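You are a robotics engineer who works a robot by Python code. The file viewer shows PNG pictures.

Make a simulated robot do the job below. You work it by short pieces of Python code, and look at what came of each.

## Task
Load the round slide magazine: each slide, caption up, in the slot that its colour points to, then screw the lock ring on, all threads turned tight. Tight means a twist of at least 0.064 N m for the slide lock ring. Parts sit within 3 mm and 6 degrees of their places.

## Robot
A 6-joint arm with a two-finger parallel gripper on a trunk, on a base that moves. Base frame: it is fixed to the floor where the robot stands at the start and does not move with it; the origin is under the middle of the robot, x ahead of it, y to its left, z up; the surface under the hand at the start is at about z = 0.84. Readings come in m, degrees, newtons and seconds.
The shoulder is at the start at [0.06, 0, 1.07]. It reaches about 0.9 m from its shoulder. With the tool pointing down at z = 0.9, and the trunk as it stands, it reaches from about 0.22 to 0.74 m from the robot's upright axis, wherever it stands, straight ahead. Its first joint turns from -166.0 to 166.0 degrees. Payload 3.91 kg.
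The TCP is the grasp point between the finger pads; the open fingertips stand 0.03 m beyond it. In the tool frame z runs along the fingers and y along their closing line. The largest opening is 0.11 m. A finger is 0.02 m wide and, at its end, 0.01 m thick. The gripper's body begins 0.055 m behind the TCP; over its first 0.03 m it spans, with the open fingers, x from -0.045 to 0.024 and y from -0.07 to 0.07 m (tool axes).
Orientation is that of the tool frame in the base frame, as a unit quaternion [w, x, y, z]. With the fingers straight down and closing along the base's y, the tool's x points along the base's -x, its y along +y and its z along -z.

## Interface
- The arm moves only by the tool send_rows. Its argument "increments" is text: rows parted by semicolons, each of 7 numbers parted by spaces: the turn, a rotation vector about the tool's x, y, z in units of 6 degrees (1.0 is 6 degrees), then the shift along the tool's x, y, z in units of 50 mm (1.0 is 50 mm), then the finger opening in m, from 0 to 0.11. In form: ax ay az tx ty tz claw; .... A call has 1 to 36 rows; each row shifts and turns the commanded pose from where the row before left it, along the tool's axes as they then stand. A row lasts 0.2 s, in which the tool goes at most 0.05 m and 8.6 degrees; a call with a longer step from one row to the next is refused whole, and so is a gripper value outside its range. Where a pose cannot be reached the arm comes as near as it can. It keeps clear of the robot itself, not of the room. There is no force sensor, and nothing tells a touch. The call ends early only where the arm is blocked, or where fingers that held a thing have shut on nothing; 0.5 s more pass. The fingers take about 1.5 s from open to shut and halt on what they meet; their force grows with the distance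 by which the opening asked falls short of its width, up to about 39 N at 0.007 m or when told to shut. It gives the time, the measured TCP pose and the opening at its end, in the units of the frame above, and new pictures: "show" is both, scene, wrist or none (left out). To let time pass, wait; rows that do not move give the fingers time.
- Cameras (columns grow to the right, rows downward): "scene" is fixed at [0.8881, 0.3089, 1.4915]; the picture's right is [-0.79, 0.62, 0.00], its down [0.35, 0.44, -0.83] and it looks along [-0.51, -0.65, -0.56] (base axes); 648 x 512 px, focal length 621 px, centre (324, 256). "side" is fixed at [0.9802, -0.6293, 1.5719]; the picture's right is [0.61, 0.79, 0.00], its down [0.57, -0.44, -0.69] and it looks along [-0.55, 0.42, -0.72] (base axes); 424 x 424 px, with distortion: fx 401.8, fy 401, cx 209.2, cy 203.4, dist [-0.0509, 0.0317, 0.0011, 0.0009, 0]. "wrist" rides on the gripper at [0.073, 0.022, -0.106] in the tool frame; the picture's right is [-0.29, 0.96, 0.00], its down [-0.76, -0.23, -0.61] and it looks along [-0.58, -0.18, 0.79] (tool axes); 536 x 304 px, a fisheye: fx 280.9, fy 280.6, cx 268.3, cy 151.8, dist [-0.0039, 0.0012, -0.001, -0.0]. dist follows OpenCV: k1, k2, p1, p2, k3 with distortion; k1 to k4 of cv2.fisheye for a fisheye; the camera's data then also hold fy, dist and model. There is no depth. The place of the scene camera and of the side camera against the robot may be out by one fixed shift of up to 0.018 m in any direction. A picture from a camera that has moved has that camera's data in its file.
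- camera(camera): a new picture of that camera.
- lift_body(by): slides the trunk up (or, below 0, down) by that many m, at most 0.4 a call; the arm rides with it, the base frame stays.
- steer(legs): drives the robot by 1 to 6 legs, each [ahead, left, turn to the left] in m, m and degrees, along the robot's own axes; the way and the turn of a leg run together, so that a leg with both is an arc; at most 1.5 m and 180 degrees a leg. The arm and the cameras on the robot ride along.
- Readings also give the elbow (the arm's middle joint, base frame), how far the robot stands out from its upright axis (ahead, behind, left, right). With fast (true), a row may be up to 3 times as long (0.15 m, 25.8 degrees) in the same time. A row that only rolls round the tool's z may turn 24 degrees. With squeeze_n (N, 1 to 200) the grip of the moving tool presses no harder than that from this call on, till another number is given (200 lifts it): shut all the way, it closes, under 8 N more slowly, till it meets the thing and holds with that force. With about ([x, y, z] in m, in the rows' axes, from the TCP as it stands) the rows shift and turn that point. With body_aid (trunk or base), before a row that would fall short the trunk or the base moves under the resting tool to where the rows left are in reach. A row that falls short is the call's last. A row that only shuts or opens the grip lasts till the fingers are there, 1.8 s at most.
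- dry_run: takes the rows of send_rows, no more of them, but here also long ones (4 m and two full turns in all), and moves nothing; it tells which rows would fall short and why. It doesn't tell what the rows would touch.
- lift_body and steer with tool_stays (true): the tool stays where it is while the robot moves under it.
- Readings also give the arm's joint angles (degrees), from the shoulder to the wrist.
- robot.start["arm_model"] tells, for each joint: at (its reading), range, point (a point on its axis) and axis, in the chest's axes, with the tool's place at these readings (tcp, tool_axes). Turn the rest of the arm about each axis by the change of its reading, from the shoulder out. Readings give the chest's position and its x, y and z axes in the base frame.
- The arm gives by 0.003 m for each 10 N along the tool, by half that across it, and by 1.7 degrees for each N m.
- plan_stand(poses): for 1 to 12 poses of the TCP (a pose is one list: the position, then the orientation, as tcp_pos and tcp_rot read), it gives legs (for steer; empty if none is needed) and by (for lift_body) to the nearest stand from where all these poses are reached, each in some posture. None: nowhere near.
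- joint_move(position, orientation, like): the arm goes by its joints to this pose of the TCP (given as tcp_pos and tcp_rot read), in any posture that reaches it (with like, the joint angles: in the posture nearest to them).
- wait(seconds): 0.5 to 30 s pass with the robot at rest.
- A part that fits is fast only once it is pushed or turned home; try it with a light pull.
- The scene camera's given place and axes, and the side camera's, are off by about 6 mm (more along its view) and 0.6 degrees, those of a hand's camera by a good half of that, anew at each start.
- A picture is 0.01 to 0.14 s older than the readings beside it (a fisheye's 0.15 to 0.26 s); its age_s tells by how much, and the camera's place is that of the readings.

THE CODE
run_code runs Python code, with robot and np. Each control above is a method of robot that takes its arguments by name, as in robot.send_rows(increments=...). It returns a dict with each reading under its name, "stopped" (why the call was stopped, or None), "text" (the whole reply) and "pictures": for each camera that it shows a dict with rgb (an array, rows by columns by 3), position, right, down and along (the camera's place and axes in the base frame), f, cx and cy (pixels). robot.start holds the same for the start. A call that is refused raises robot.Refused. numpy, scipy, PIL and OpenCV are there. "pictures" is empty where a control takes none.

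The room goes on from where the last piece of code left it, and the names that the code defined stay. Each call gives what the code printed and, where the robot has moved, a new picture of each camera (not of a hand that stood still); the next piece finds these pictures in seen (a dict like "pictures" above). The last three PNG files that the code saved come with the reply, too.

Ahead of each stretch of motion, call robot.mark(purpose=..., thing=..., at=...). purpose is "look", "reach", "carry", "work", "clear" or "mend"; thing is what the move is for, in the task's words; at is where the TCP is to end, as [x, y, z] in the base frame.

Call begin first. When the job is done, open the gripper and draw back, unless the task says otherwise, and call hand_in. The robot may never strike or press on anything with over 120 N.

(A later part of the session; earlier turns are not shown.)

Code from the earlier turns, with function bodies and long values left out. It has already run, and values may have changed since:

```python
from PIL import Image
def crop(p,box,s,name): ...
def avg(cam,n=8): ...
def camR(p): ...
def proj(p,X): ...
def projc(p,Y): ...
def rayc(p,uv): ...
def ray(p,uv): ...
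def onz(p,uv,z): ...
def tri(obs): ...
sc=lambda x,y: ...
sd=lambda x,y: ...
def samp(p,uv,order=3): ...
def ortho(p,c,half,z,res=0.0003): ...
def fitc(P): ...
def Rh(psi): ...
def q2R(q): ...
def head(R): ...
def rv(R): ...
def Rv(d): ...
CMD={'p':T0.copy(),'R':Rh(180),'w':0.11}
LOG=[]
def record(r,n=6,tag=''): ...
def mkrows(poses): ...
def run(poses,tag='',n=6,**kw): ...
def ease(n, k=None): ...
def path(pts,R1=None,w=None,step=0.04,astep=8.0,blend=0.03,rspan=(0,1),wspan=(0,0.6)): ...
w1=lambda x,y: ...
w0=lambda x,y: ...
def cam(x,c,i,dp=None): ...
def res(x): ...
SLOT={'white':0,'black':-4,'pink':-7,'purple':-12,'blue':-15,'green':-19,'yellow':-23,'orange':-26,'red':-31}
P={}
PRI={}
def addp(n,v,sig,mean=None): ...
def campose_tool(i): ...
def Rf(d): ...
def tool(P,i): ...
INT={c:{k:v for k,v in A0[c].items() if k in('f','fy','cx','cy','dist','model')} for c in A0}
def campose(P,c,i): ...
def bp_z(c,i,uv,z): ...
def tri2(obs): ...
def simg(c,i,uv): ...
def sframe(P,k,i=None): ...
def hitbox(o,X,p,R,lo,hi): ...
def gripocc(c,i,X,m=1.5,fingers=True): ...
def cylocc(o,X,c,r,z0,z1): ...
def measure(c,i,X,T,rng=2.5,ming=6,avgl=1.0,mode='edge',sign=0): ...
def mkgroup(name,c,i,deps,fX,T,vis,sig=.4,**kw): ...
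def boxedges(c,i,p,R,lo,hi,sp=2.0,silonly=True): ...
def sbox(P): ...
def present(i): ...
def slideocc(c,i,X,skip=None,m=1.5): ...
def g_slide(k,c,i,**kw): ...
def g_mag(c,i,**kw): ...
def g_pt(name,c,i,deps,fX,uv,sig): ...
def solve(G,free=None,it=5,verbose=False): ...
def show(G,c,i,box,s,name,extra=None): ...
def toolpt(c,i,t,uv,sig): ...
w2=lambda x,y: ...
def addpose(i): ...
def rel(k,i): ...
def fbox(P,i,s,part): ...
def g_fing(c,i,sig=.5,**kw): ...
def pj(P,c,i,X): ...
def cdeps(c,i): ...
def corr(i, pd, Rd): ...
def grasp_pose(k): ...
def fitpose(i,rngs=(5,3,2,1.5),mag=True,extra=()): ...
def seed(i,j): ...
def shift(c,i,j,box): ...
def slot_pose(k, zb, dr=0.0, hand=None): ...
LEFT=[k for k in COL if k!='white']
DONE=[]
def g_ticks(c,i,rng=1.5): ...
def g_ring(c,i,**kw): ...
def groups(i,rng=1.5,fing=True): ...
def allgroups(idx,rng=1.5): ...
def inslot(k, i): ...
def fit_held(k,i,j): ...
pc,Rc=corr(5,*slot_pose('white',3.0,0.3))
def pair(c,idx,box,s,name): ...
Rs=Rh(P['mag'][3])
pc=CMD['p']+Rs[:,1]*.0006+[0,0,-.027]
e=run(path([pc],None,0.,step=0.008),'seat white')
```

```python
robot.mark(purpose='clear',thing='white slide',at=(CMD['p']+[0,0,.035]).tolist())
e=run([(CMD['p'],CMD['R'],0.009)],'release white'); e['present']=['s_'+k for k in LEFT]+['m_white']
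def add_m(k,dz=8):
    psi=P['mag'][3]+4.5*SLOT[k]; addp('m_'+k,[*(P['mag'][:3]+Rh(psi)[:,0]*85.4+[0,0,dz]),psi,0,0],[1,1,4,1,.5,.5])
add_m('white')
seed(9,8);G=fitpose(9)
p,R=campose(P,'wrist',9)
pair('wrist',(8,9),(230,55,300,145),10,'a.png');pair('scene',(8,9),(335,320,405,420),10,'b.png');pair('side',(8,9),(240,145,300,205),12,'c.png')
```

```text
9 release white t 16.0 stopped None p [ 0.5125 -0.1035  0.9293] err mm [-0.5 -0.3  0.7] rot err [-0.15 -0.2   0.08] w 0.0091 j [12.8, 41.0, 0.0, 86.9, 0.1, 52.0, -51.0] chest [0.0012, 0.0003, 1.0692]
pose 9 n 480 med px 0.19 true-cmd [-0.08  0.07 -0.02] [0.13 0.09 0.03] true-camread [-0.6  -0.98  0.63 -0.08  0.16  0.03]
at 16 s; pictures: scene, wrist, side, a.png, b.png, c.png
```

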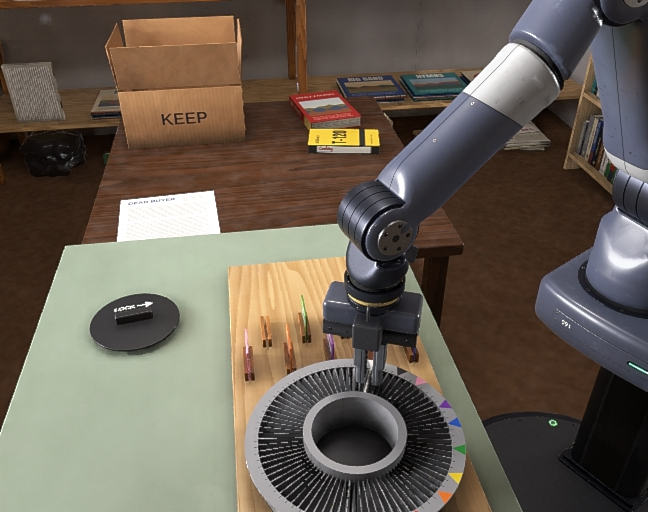

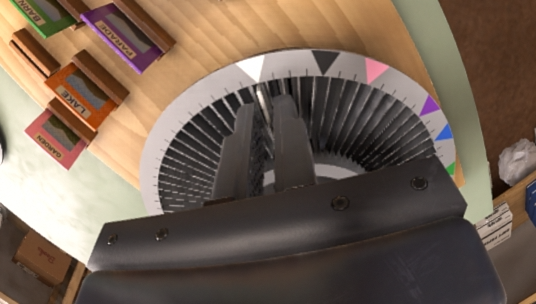

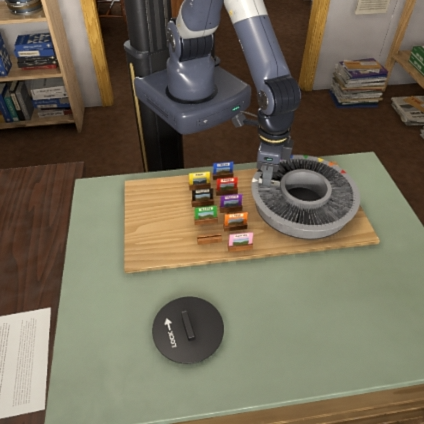

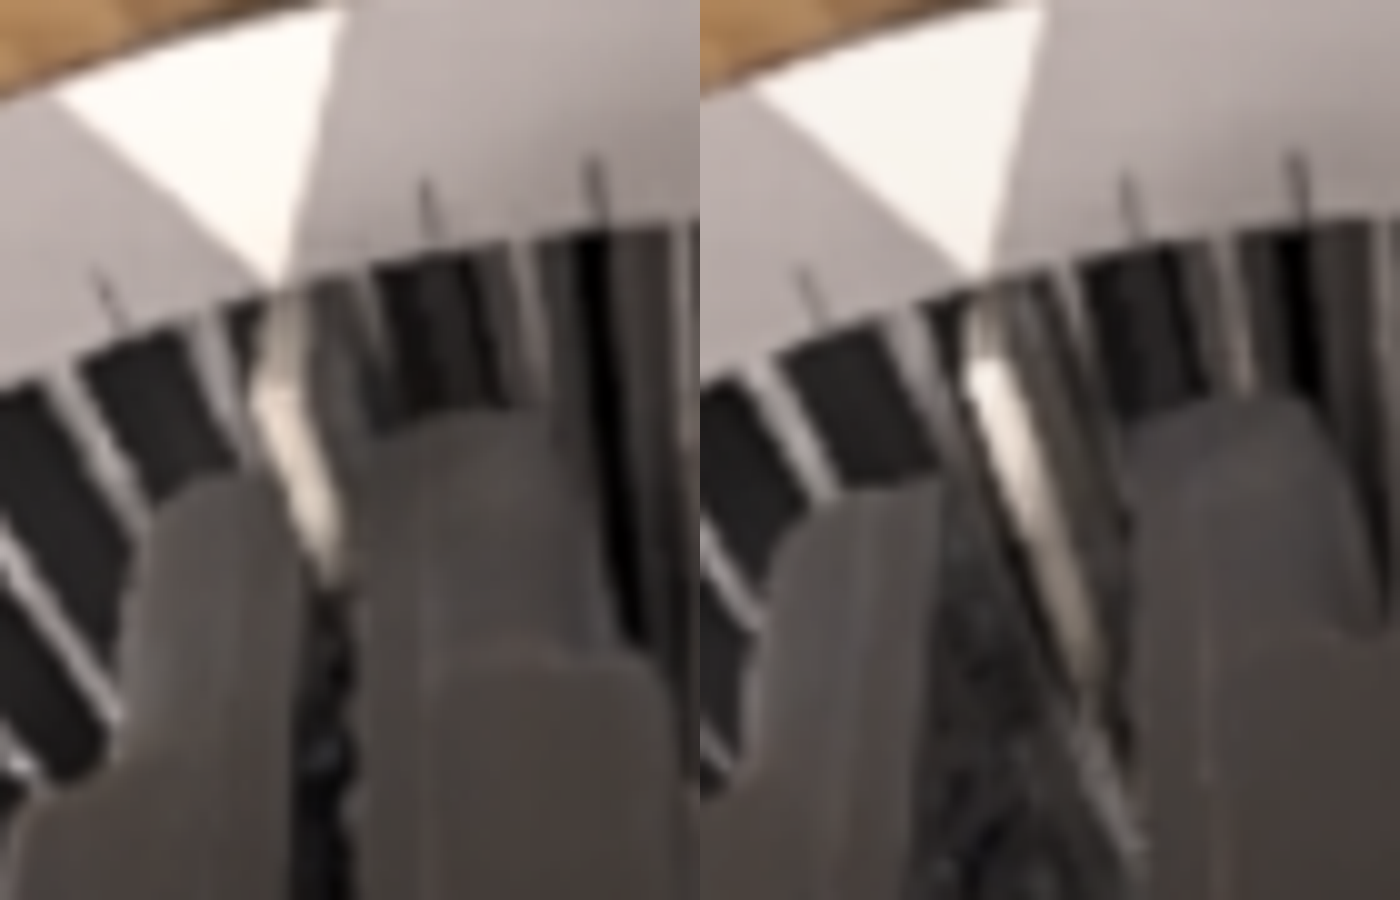

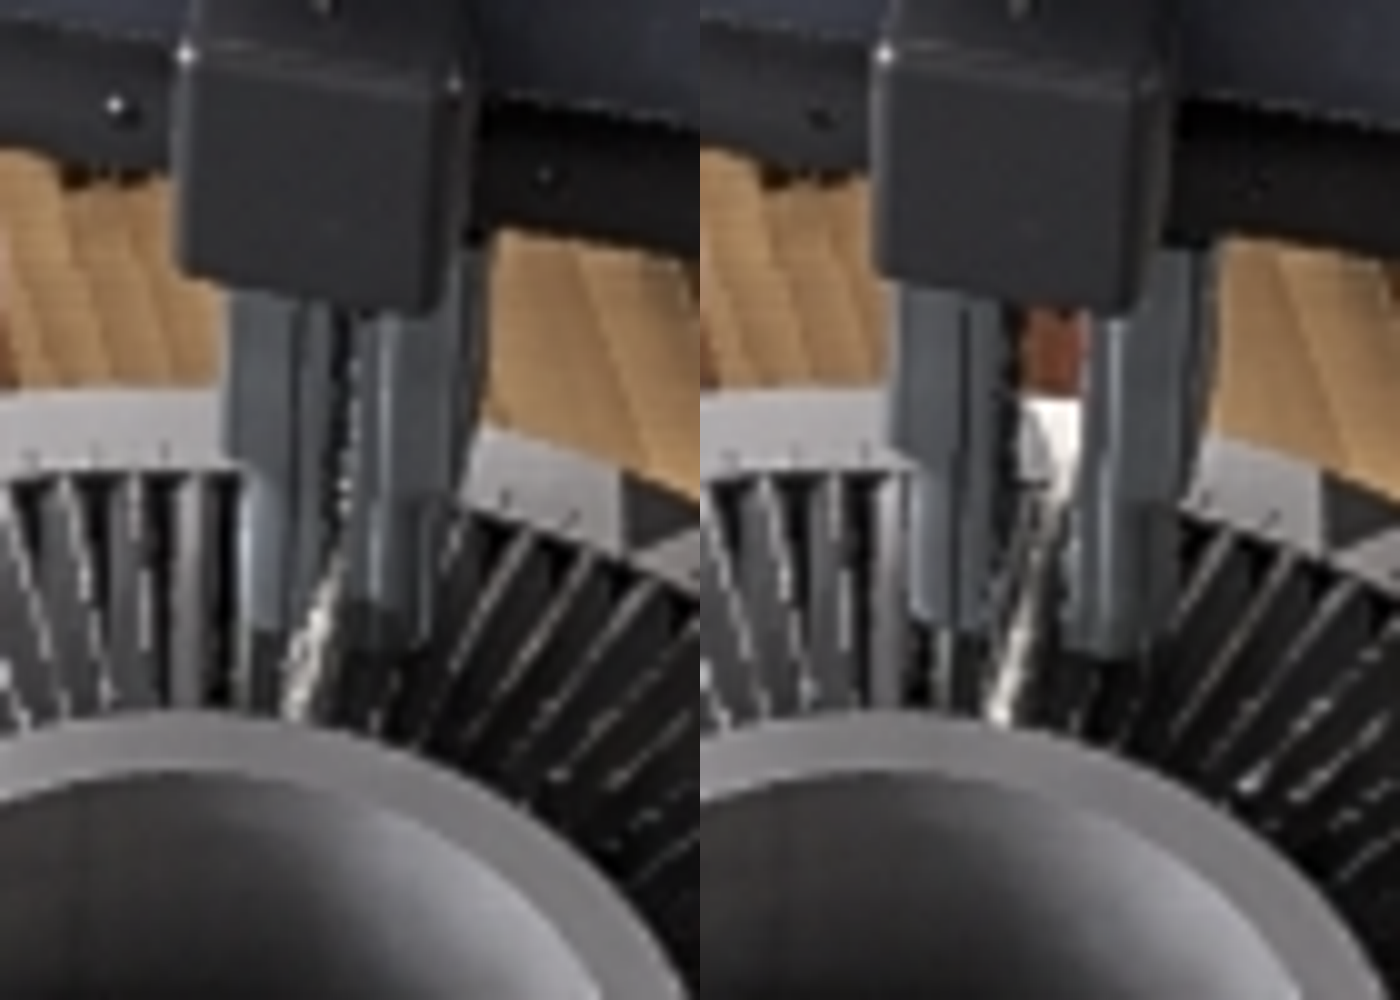

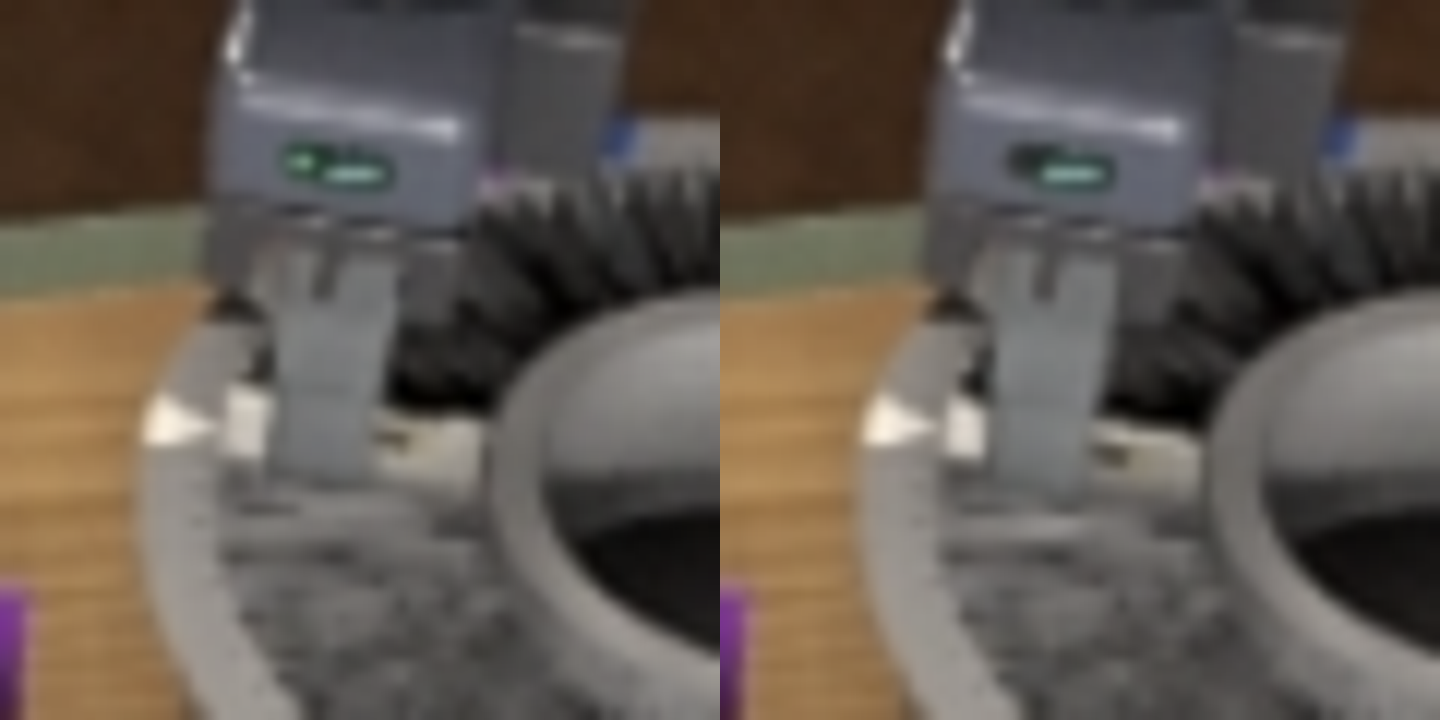

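```python
for rng in (1.5,):
    G=allgroups(range(7),rng)+[g for i in (7,8,9) for g in groups(i) if g['name'][:2]!='h_']; SG=solve(G,it=5)
for n in SG:
    if n[0] not in 'TWL':print(n,P[n].round(2),SG[n].round(2))
OFF=np.array([-.4,.6,0.])
GRIP=np.array([-6.,-.2,21.])
def state(held=None): return ['s_'+k for k in LEFT]+['m_'+k for k in DONE]+(['h_'+held] if held else [])
DONE=['white']
def grasp_pose(k,flip=False):
    R=Rh(P['sz'][1]-(180 if flip else 0)); return P['s_'+k][:3]-R@GRIP,R
def fit_free(i):
    addpose(i); e=LOG[i]
    P['T%d'%i]=np.r_[e['cp']*1e3+OFF-e['bp'],rv(e['cR']@e['bR'].T)/2]
    fitpose(i,rngs=(5,3,2))
    for rng in (1.5,1.5):
        G=groups(i,rng); solve(G,['T%d'%i,'W%d'%i],it=4)
    e['G']=G; p,R=tool(P,i); print('  true-cmd',(p-e['cp']*1e3).round(2),rv(R@e['cR'].T).round(2))
def reach(k,flip=False):
    pd,Rd=grasp_pose(k,flip); pc=(pd-OFF)/1e3; p0=CMD['p'].copy(); zt=0.962
    ps=path([[p0[0],p0[1],zt],[pc[0],pc[1],zt],pc+[0,0,.002]],Rd,0.018,step=0.024,blend=.018,rspan=(.1,.88),wspan=(.25,.6))+[(pc,Rd,.018)]
    d=robot.dry_run(increments=mkrows(ps)[0])['text']; assert 'every row' in d,d
    robot.mark(purpose='reach',thing=k+' slide',at=pc.tolist())
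    e=run(ps,'at '+k); e['present']=state(); i=len(LOG)-1
    fit_free(i); print('slide in tool',rel('s_'+k,i))
    show(e['G'],'wrist',i,(0,0,536,220),2.8,'c.png'); return i
i=reach('black')
crop(LOG[i]['scene'],(290,260,480,450),5.5,'b.png')
```

```text
K [-0.26 -0.22  0.15] [0.13 0.18 0.06]
fb [ 9.7   9.92 10.01 13.56  5.55 29.98  0.57] [0.12 0.14 0.09 0.09 3.   0.28 0.11]
h_white [-6.02 -0.62 19.34 -0.21 -0.06  0.26] [0.18 0.07 0.4  0.11 0.25 0.14]
he [ 3.03  0.51 -3.12  0.12  0.1  -0.38] [0.27 0.17 0.48 0.06 0.08 0.08]
mag [585.   -45.91 897.71 218.29] [0.58 0.62 0.54 0.1 ]
md [126.64 111.5   59.49  49.55  10.01   0.  ] [0.3  0.27 0.15 0.12 0.06 3.  ]
ring [ 682.82 -455.    848.62   67.59] [0.76 0.81 0.61 0.17]
rt [-0.42] [0.21]
s_black [ 442.02 -241.16  900.16  240.93   -0.04   -0.05] [0.48 0.48 0.55 0.14 0.29 0.09]
s_blue [ 397.43 -142.93  900.18  240.64    0.07    0.05] [0.53 0.53 0.55 0.15 0.35 0.1 ]
s_green [ 492.78 -268.98  900.17  240.62    0.04    0.08] [0.47 0.48 0.55 0.12 0.19 0.09]
s_orange [ 549.2  -227.73  900.19  240.78    0.43    0.03] [0.48 0.47 0.55 0.14 0.25 0.08]
s_pink [ 600.13 -256.24  900.17  240.7     0.36    0.06] [0.53 0.5  0.54 0.15 0.33 0.08]
s_purple [ 498.38 -199.36  900.03  240.83    1.76   -0.01] [0.46 0.46 0.55 0.13 0.25 0.09]
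s_red [ 448.06 -171.23  900.16  240.68    0.01   -0.  ] [0.49 0.5  0.55 0.16 0.36 0.1 ]
s_white [ 543.67 -297.94  900.18  240.7     0.09   -0.02] [0.5  0.53 0.55 0.13 0.25 0.1 ]
s_yellow [ 391.4  -212.56  900.2   240.66    0.28    0.02] [0.53 0.5  0.55 0.15 0.37 0.09]
scene [ 14.89  -2.47 -17.79   0.06  -0.15   0.35] [1.49 1.61 1.64 0.03 0.03 0.1 ]
sd [49.89 50.27  2.35] [0.13 0.32 0.05]
side [  2.87  -8.99 -19.47   0.13  -0.24   0.29] [1.75 1.72 1.96 0.05 0.05 0.1 ]
sz [900.16 240.73] [0.54 0.12]
tri [111.6  124.62   7.07] [0.28 1.76 0.94]
10 at black t 19.3 stopped None p [ 0.4392 -0.2476  0.921 ] err mm [-0.1 -0.7 -0.2] rot err [0.04 0.16 0.06] w 0.017 j [33.0, 40.5, 0.0, 89.7, -0.2, 49.8, -93.5] chest [0.001, -0.0001, 1.0692]
pose 10 n 227 med px 0.34 true-cmd [-1.59  0.79 -0.33] [-0.42 -0.5  -0.09] true-camread [-1.07  0.44 -0.39 -0.44 -0.5   0.01]
  true-cmd [-1.21  0.38 -0.09] [ 0.12  0.13 -0.1 ]
slide in tool (array([-6.57, -0.85, 20.91]), array([ 0.13, -0.01, -0.3 ]))
at 19 s; pictures: scene, wrist, side, c.png, b.png
```

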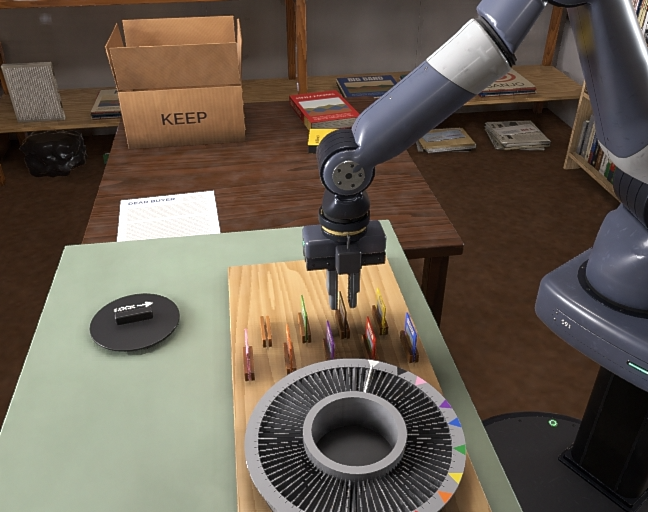

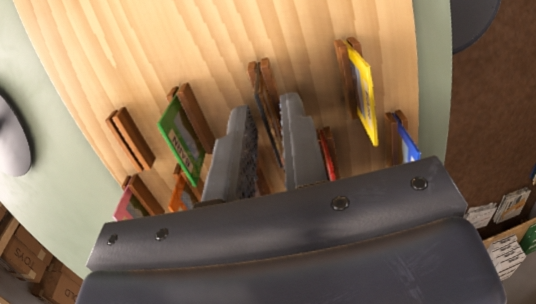

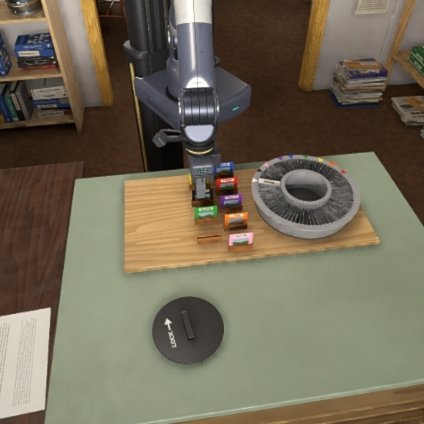

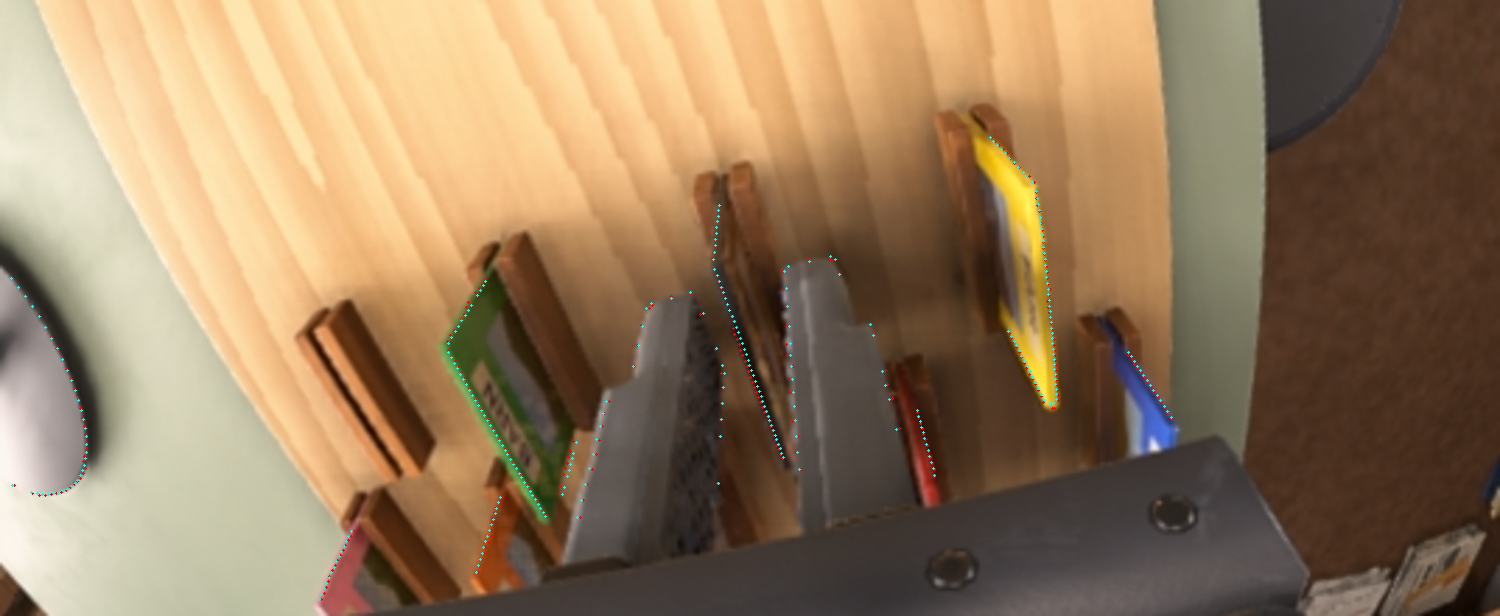

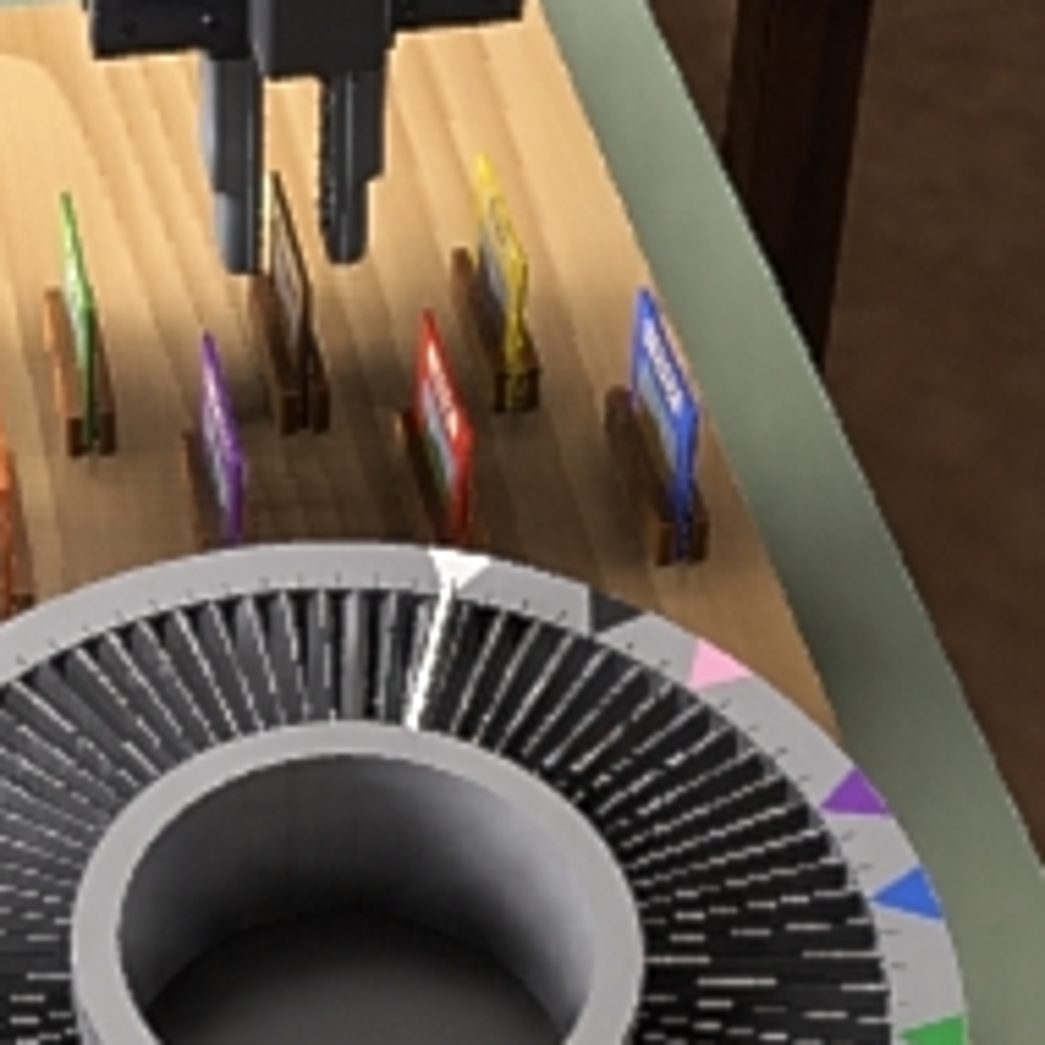

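```python
def grip(k,flip=False):
    i=len(LOG)-1; t,_=rel('s_'+k,i); dy=t[1]+.3
    pc=CMD['p']+CMD['R'][:,1]*dy*1e-3*(abs(dy)>.3)
    ps=([(pc,CMD['R'],.013)] if abs(dy)>.3 else [])+[(pc,CMD['R'],0.)]
    e=run(ps,'grip '+k); e['present']=state(); j=i+1; seed(j,i); fitpose(j,rngs=(3,2))
    for _ in range(2):
        G=groups(j); solve(G,['T%d'%j,'W%d'%j],it=4)
    p,R=tool(P,j); q,Q=sframe(P,'s_'+k); t=R.T@(q-p); a=rv(R.T@Rh(P['sz'][1]-180*flip)); print('in hand',t.round(2),a.round(2))
    addp('h_'+k,[t[0],-.4,t[2],-.12,a[1],.1],[.3,.12,.5,.12,.2,.15]); LEFT.remove(k)
    assert .0008<e['w']<.003
def carry(k):
    pd,Rd=slot_pose(k,16,1.0); pc=(pd-OFF)/1e3; p0=CMD['p'].copy(); zt=1.002
    ps=path([[p0[0],p0[1],zt],[pc[0],pc[1],zt],pc],Rd,0.,step=0.028,blend=.03,rspan=(.04/(.1+np.linalg.norm(pc[:2]-p0[:2])),.96))
    d=robot.dry_run(increments=mkrows(ps)[0])['text']; assert 'every row' in d,d
    robot.mark(purpose='carry',thing=k+' slide',at=(slot_pose(k,-39.5)[0]/1e3).tolist())
    e=run(ps,'hover '+k); e['present']=state(k); e['free']=True; i=len(LOG)-1
    addpose(i); P['T%d'%i]=np.r_[e['cp']*1e3+OFF-e['bp'],rv(e['cR']@e['bR'].T)/2]
    fit_held(k,i,i); view(k,i)
def view(k,i):
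    show(LOG[i]['G'],'wrist',i,(190,10,350,140),7,'c.png'); crop(LOG[i]['wrist'],(225,30,305,125),10,'a.png')
    u,v=pj(P,'scene',i,tool(P,i)[0]-[0,0,50]).astype(int); show(LOG[i]['G'],'scene',i,(u-55,v-50,u+55,v+50),8,'b.png')
grip('black'); carry('black')
```

```text
11 grip black t 20.4 stopped None p [ 0.4397 -0.2478  0.9214] err mm [-0.1 -0.6  0.2] rot err [0.04 0.16 0.06] w 0.0012 j [33.0, 40.5, 0.0, 89.6, -0.2, 49.9, -93.5] chest [0.001, 0.0, 1.0692]
pose 11 n 202 med px 0.28 true-cmd [-0.81  0.72  0.16] [-0.33 -0.22 -0.03] true-camread [-0.28  0.38 -0.3  -0.36 -0.24  0.07]
in hand [-6.15  0.25 21.42] [ 0.27 -0.03 -0.07]
12 hover black t 23.5 stopped None p [ 0.4971 -0.0775  0.9847] err mm [-1.3  0.7 -0.7] rot err [ 0.11  0.01 -0.11] w 0.0015 j [9.9, 32.9, 0.0, 88.6, -0.2, 58.3, -30.3] chest [0.0003, 0.0007, 1.07]
pose 12 n 600 med px 0.16 true-cmd [-0.7   1.15 -0.3 ] [-0.05 -0.22  0.11] true-camread [-1.06 -1.14  0.45  0.03 -0.1   0.03]
  true-cmd [-0.66  1.28 -0.36] [-0.12 -0.2   0.09]
black 12 bottom centre (rad,side,up) [ 1.41  0.6  16.54] rot [ 0.14 -0.05 -0.24] hand [-5.64 -0.35 20.53 -0.16  0.06 -0.05]
at 24 s; pictures: scene, wrist, side, c.png, a.png, b.png
```

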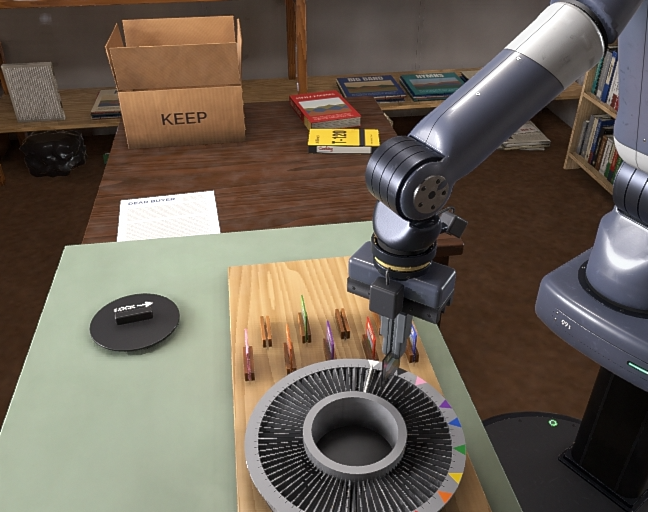

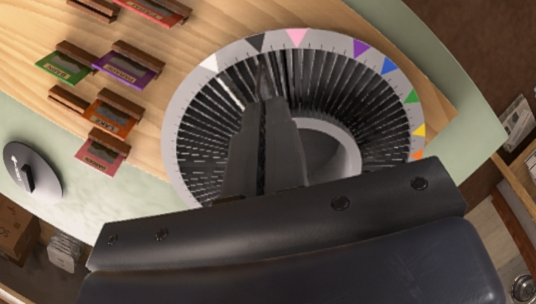

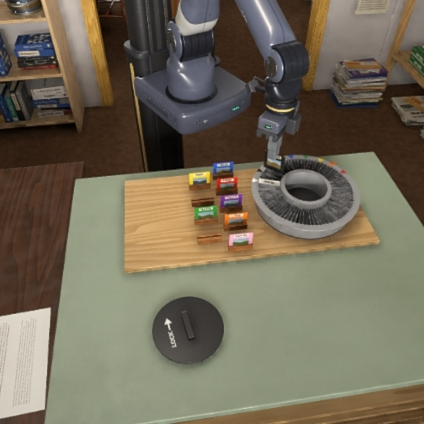

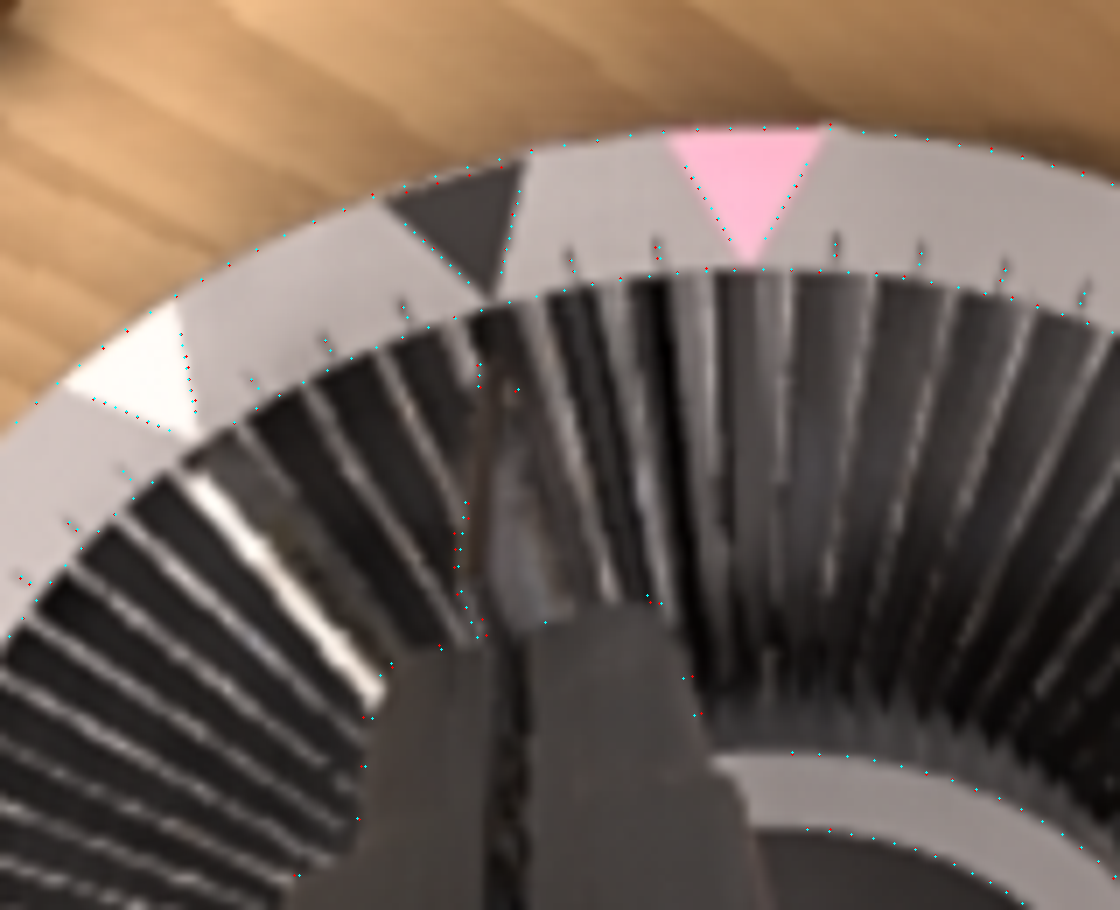

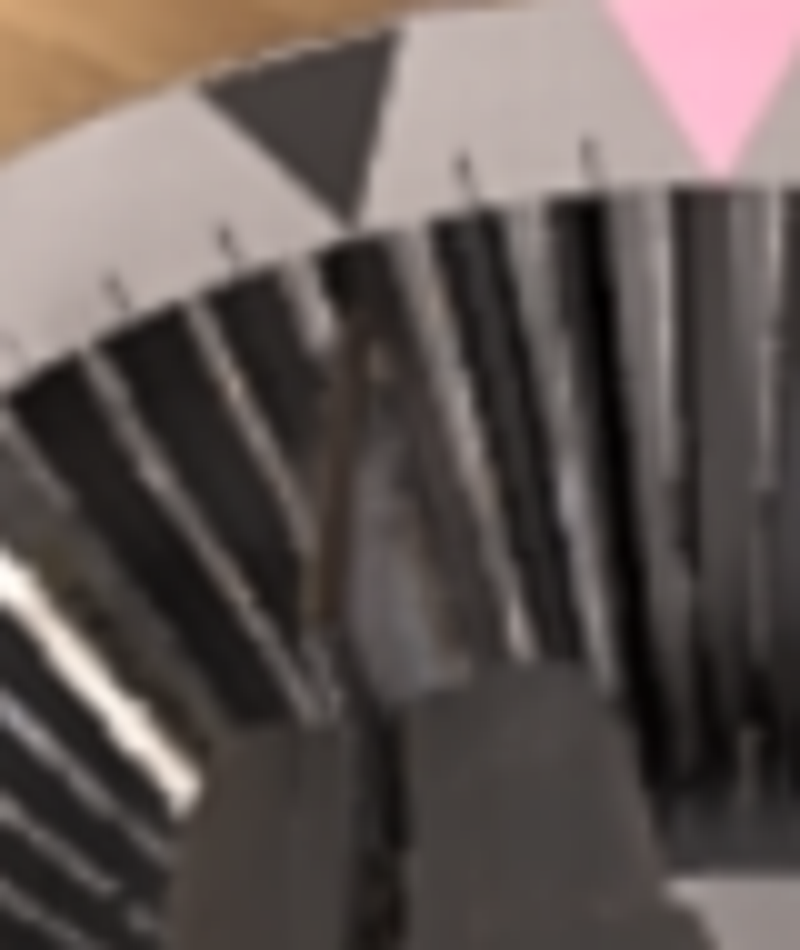

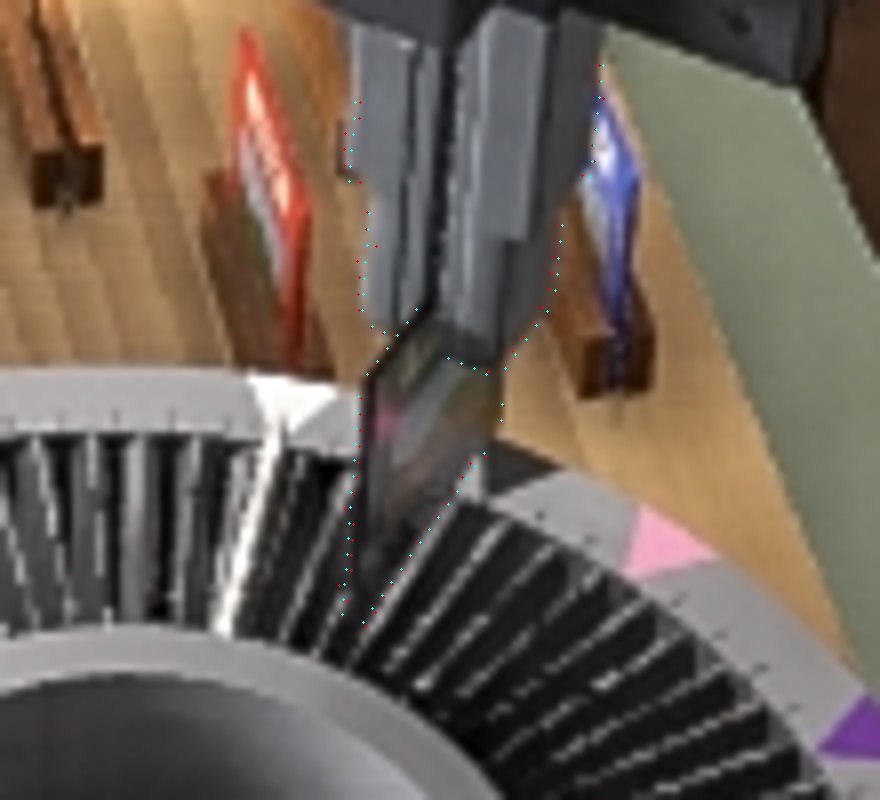

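```python
addp('h_black',[-6.0,-.38,20.9,-.14,0,.05],[.1,.08,.15,.08,.1,.1]);inslot('black',12)
def low(k):
    i=len(LOG)-1; pc,Rc=corr(i,*slot_pose(k,2.5,0.2)); dz=CMD['p'][2]-pc[2]
    e=run(path([pc+[0,0,dz*.7],pc],Rc,0.,step=0.007,blend=.003),'low '+k); e['present']=state(k);e['free']=True
    b=fit_held(k,i+1,i); view(k,i+1); return b
low('black')
```

```text
black 12 bottom centre (rad,side,up) [ 1.    0.55 16.17] rot [ 0.16 -0.12 -0.14] hand [-6.   -0.38 20.9  -0.14  0.    0.05]
13 low black t 24.4 stopped None p [ 0.499  -0.0776  0.9701] err mm [-0.5  1.  -1.6] rot err [-0.02  0.2   0.11] w 0.0015 j [10.1, 34.5, 0.0, 88.8, -0.1, 56.9, -30.2] chest [0.0003, 0.0007, 1.07]
pose 13 n 592 med px 0.16 true-cmd [-0.69  0.47  0.06] [ 0.08  0.04 -0.17] true-camread [-1.22  0.18  0.67  0.05 -0.01 -0.04]
  true-cmd [-0.73  0.59 -0.05] [ 0.03 -0.   -0.19]
black 13 bottom centre (rad,side,up) [ 0.76 -0.43  2.96] rot [-0.23  0.17  0.15] hand [-5.94 -0.43 20.73 -0.16  0.04 -0.08]
at 24 s; pictures: scene, wrist, side, c.png, a.png, b.png
```

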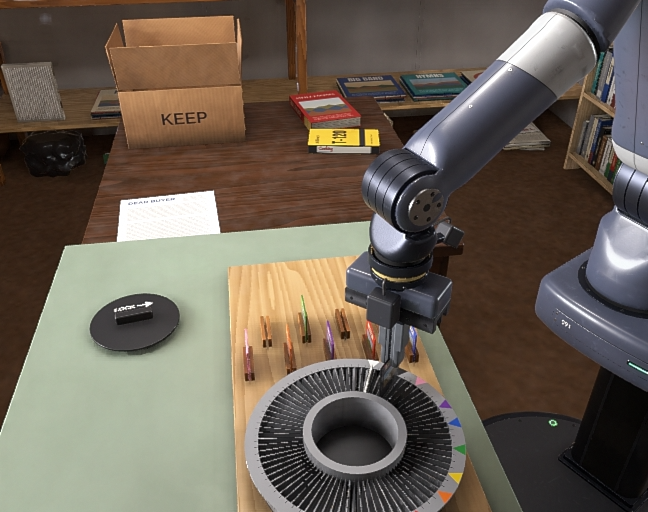

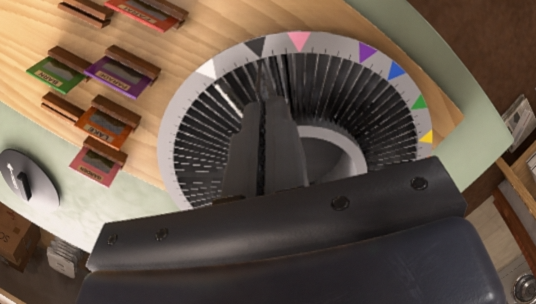

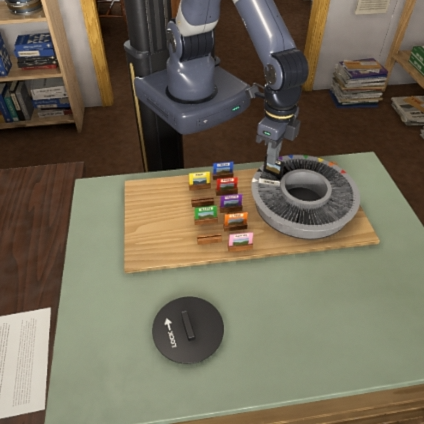

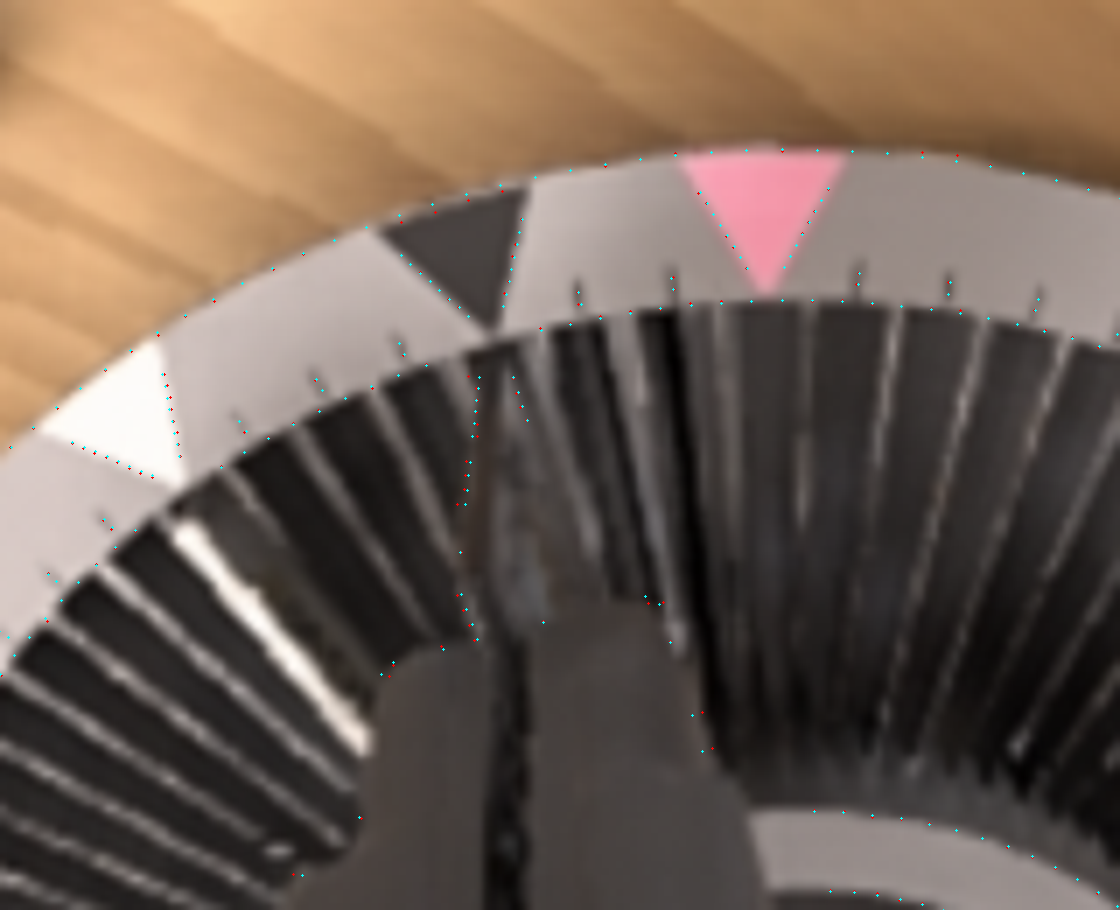

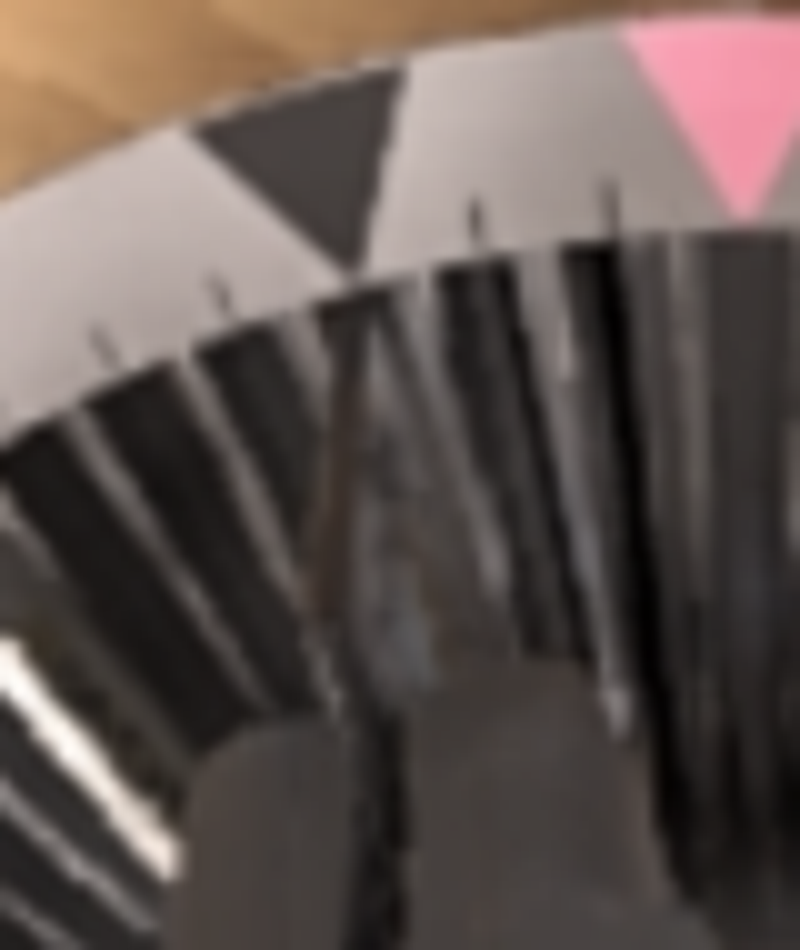

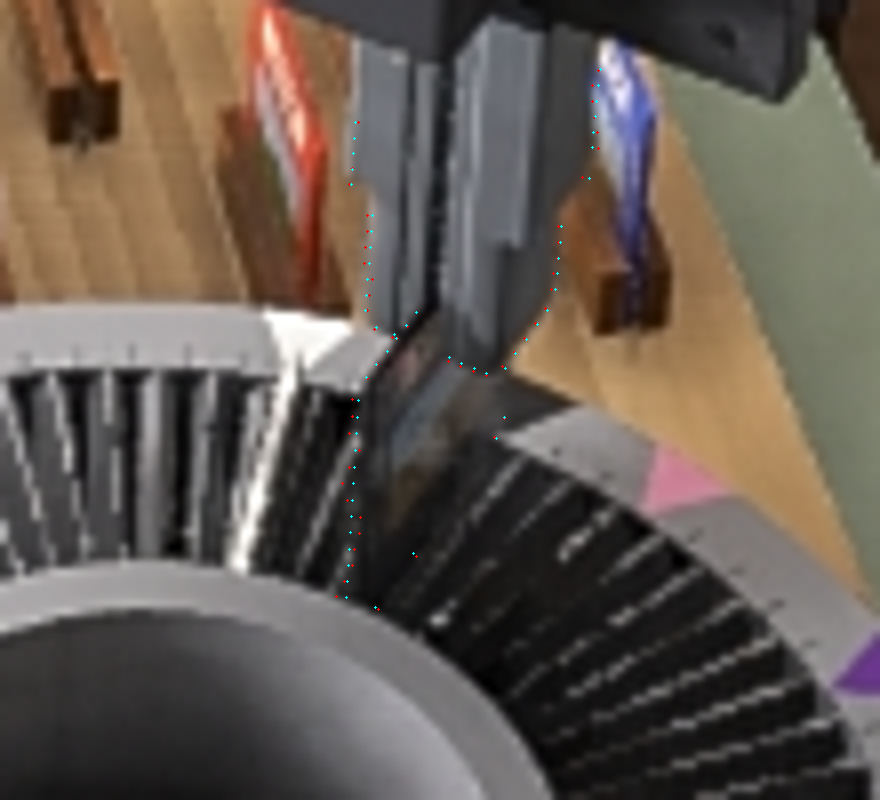

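```python
def slip(k,i):
    h=P['h_'+k].copy(); pr=PRI['h_'+k]; PRI['h_'+k]=(h.copy(),np.array([1,.3,1.5,.3,1,.3]))
    for rng in (2.5,1.5):
        G=[]
        for c in INT:
            for g in g_slide('h_'+k,c,i,rng=rng,ming=12):
                X=g['fX'](P)[g['idx']]; keep=X[:,2]>P['mag'][2]+2; g['fn']=lambda P,f=g['fn'],keep=keep:f(P)*keep; G.append(g)
        solve(G,['h_'+k],it=3) if G else None
    d=P['h_'+k]-h; P['h_'+k]=h; PRI['h_'+k]=pr; print('  slip',d.round(2)); return d
def enter(k):
    i=len(LOG)-1; b=inslot(k,i); Rs=Rh(P['mag'][3]+4.5*SLOT[k]); d=-(Rs[:,0]*(b[0]-.05)+Rs[:,1]*b[1])*1e-3
    p0=CMD['p']+d; tot=b[2]+7
    ps=[(p0-[0,0,z*1e-3],CMD['R'],0.) for z in (.08*tot,.28*tot,.62*tot,tot)]
    e=run(ps,'enter '+k); e['present']=state(k); seed(i+1,i); fitpose(i+1,rngs=(3,2,1.5)); b=inslot(k,i+1); s=slip(k,i+1)
    pair('wrist',(i,i+1),(230,35,300,125),8,'a.png'); u,v=pj(P,'scene',i,tool(P,i)[0]-[0,0,50]).astype(int); pair('scene',(i,i+1),(u-45,v-45,u+45,v+45),7,'b.png')
    return b,s
enter('black')
```

```text
black 13 bottom centre (rad,side,up) [ 0.76 -0.43  2.96] rot [-0.23  0.17  0.15] hand [-5.94 -0.43 20.73 -0.16  0.04 -0.08]
14 enter black t 25.6 stopped None p [ 0.4996 -0.0773  0.9612] err mm [-0.4  0.6 -0.6] rot err [-0.02  0.2   0.11] w 0.0015 j [9.8, 35.6, 0.0, 89.1, -0.1, 55.5, -30.0] chest [0.0004, 0.0007, 1.07]
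pose 14 n 576 med px 0.15 true-cmd [-0.51  0.56  1.92] [-0.03 -0.01 -0.03] true-camread [-1.49 -1.68  3.   -0.06 -0.01 -0.11]
black 14 bottom centre (rad,side,up) [-0.12 -0.16 -5.03] rot [-0.17  0.19 -0.02] hand [-5.94 -0.43 20.73 -0.16  0.04 -0.08]
  slip [-0.58  0.06  2.65  0.2  -0.24  0.14]
at 26 s; pictures: scene, wrist, side, a.png, b.png
```

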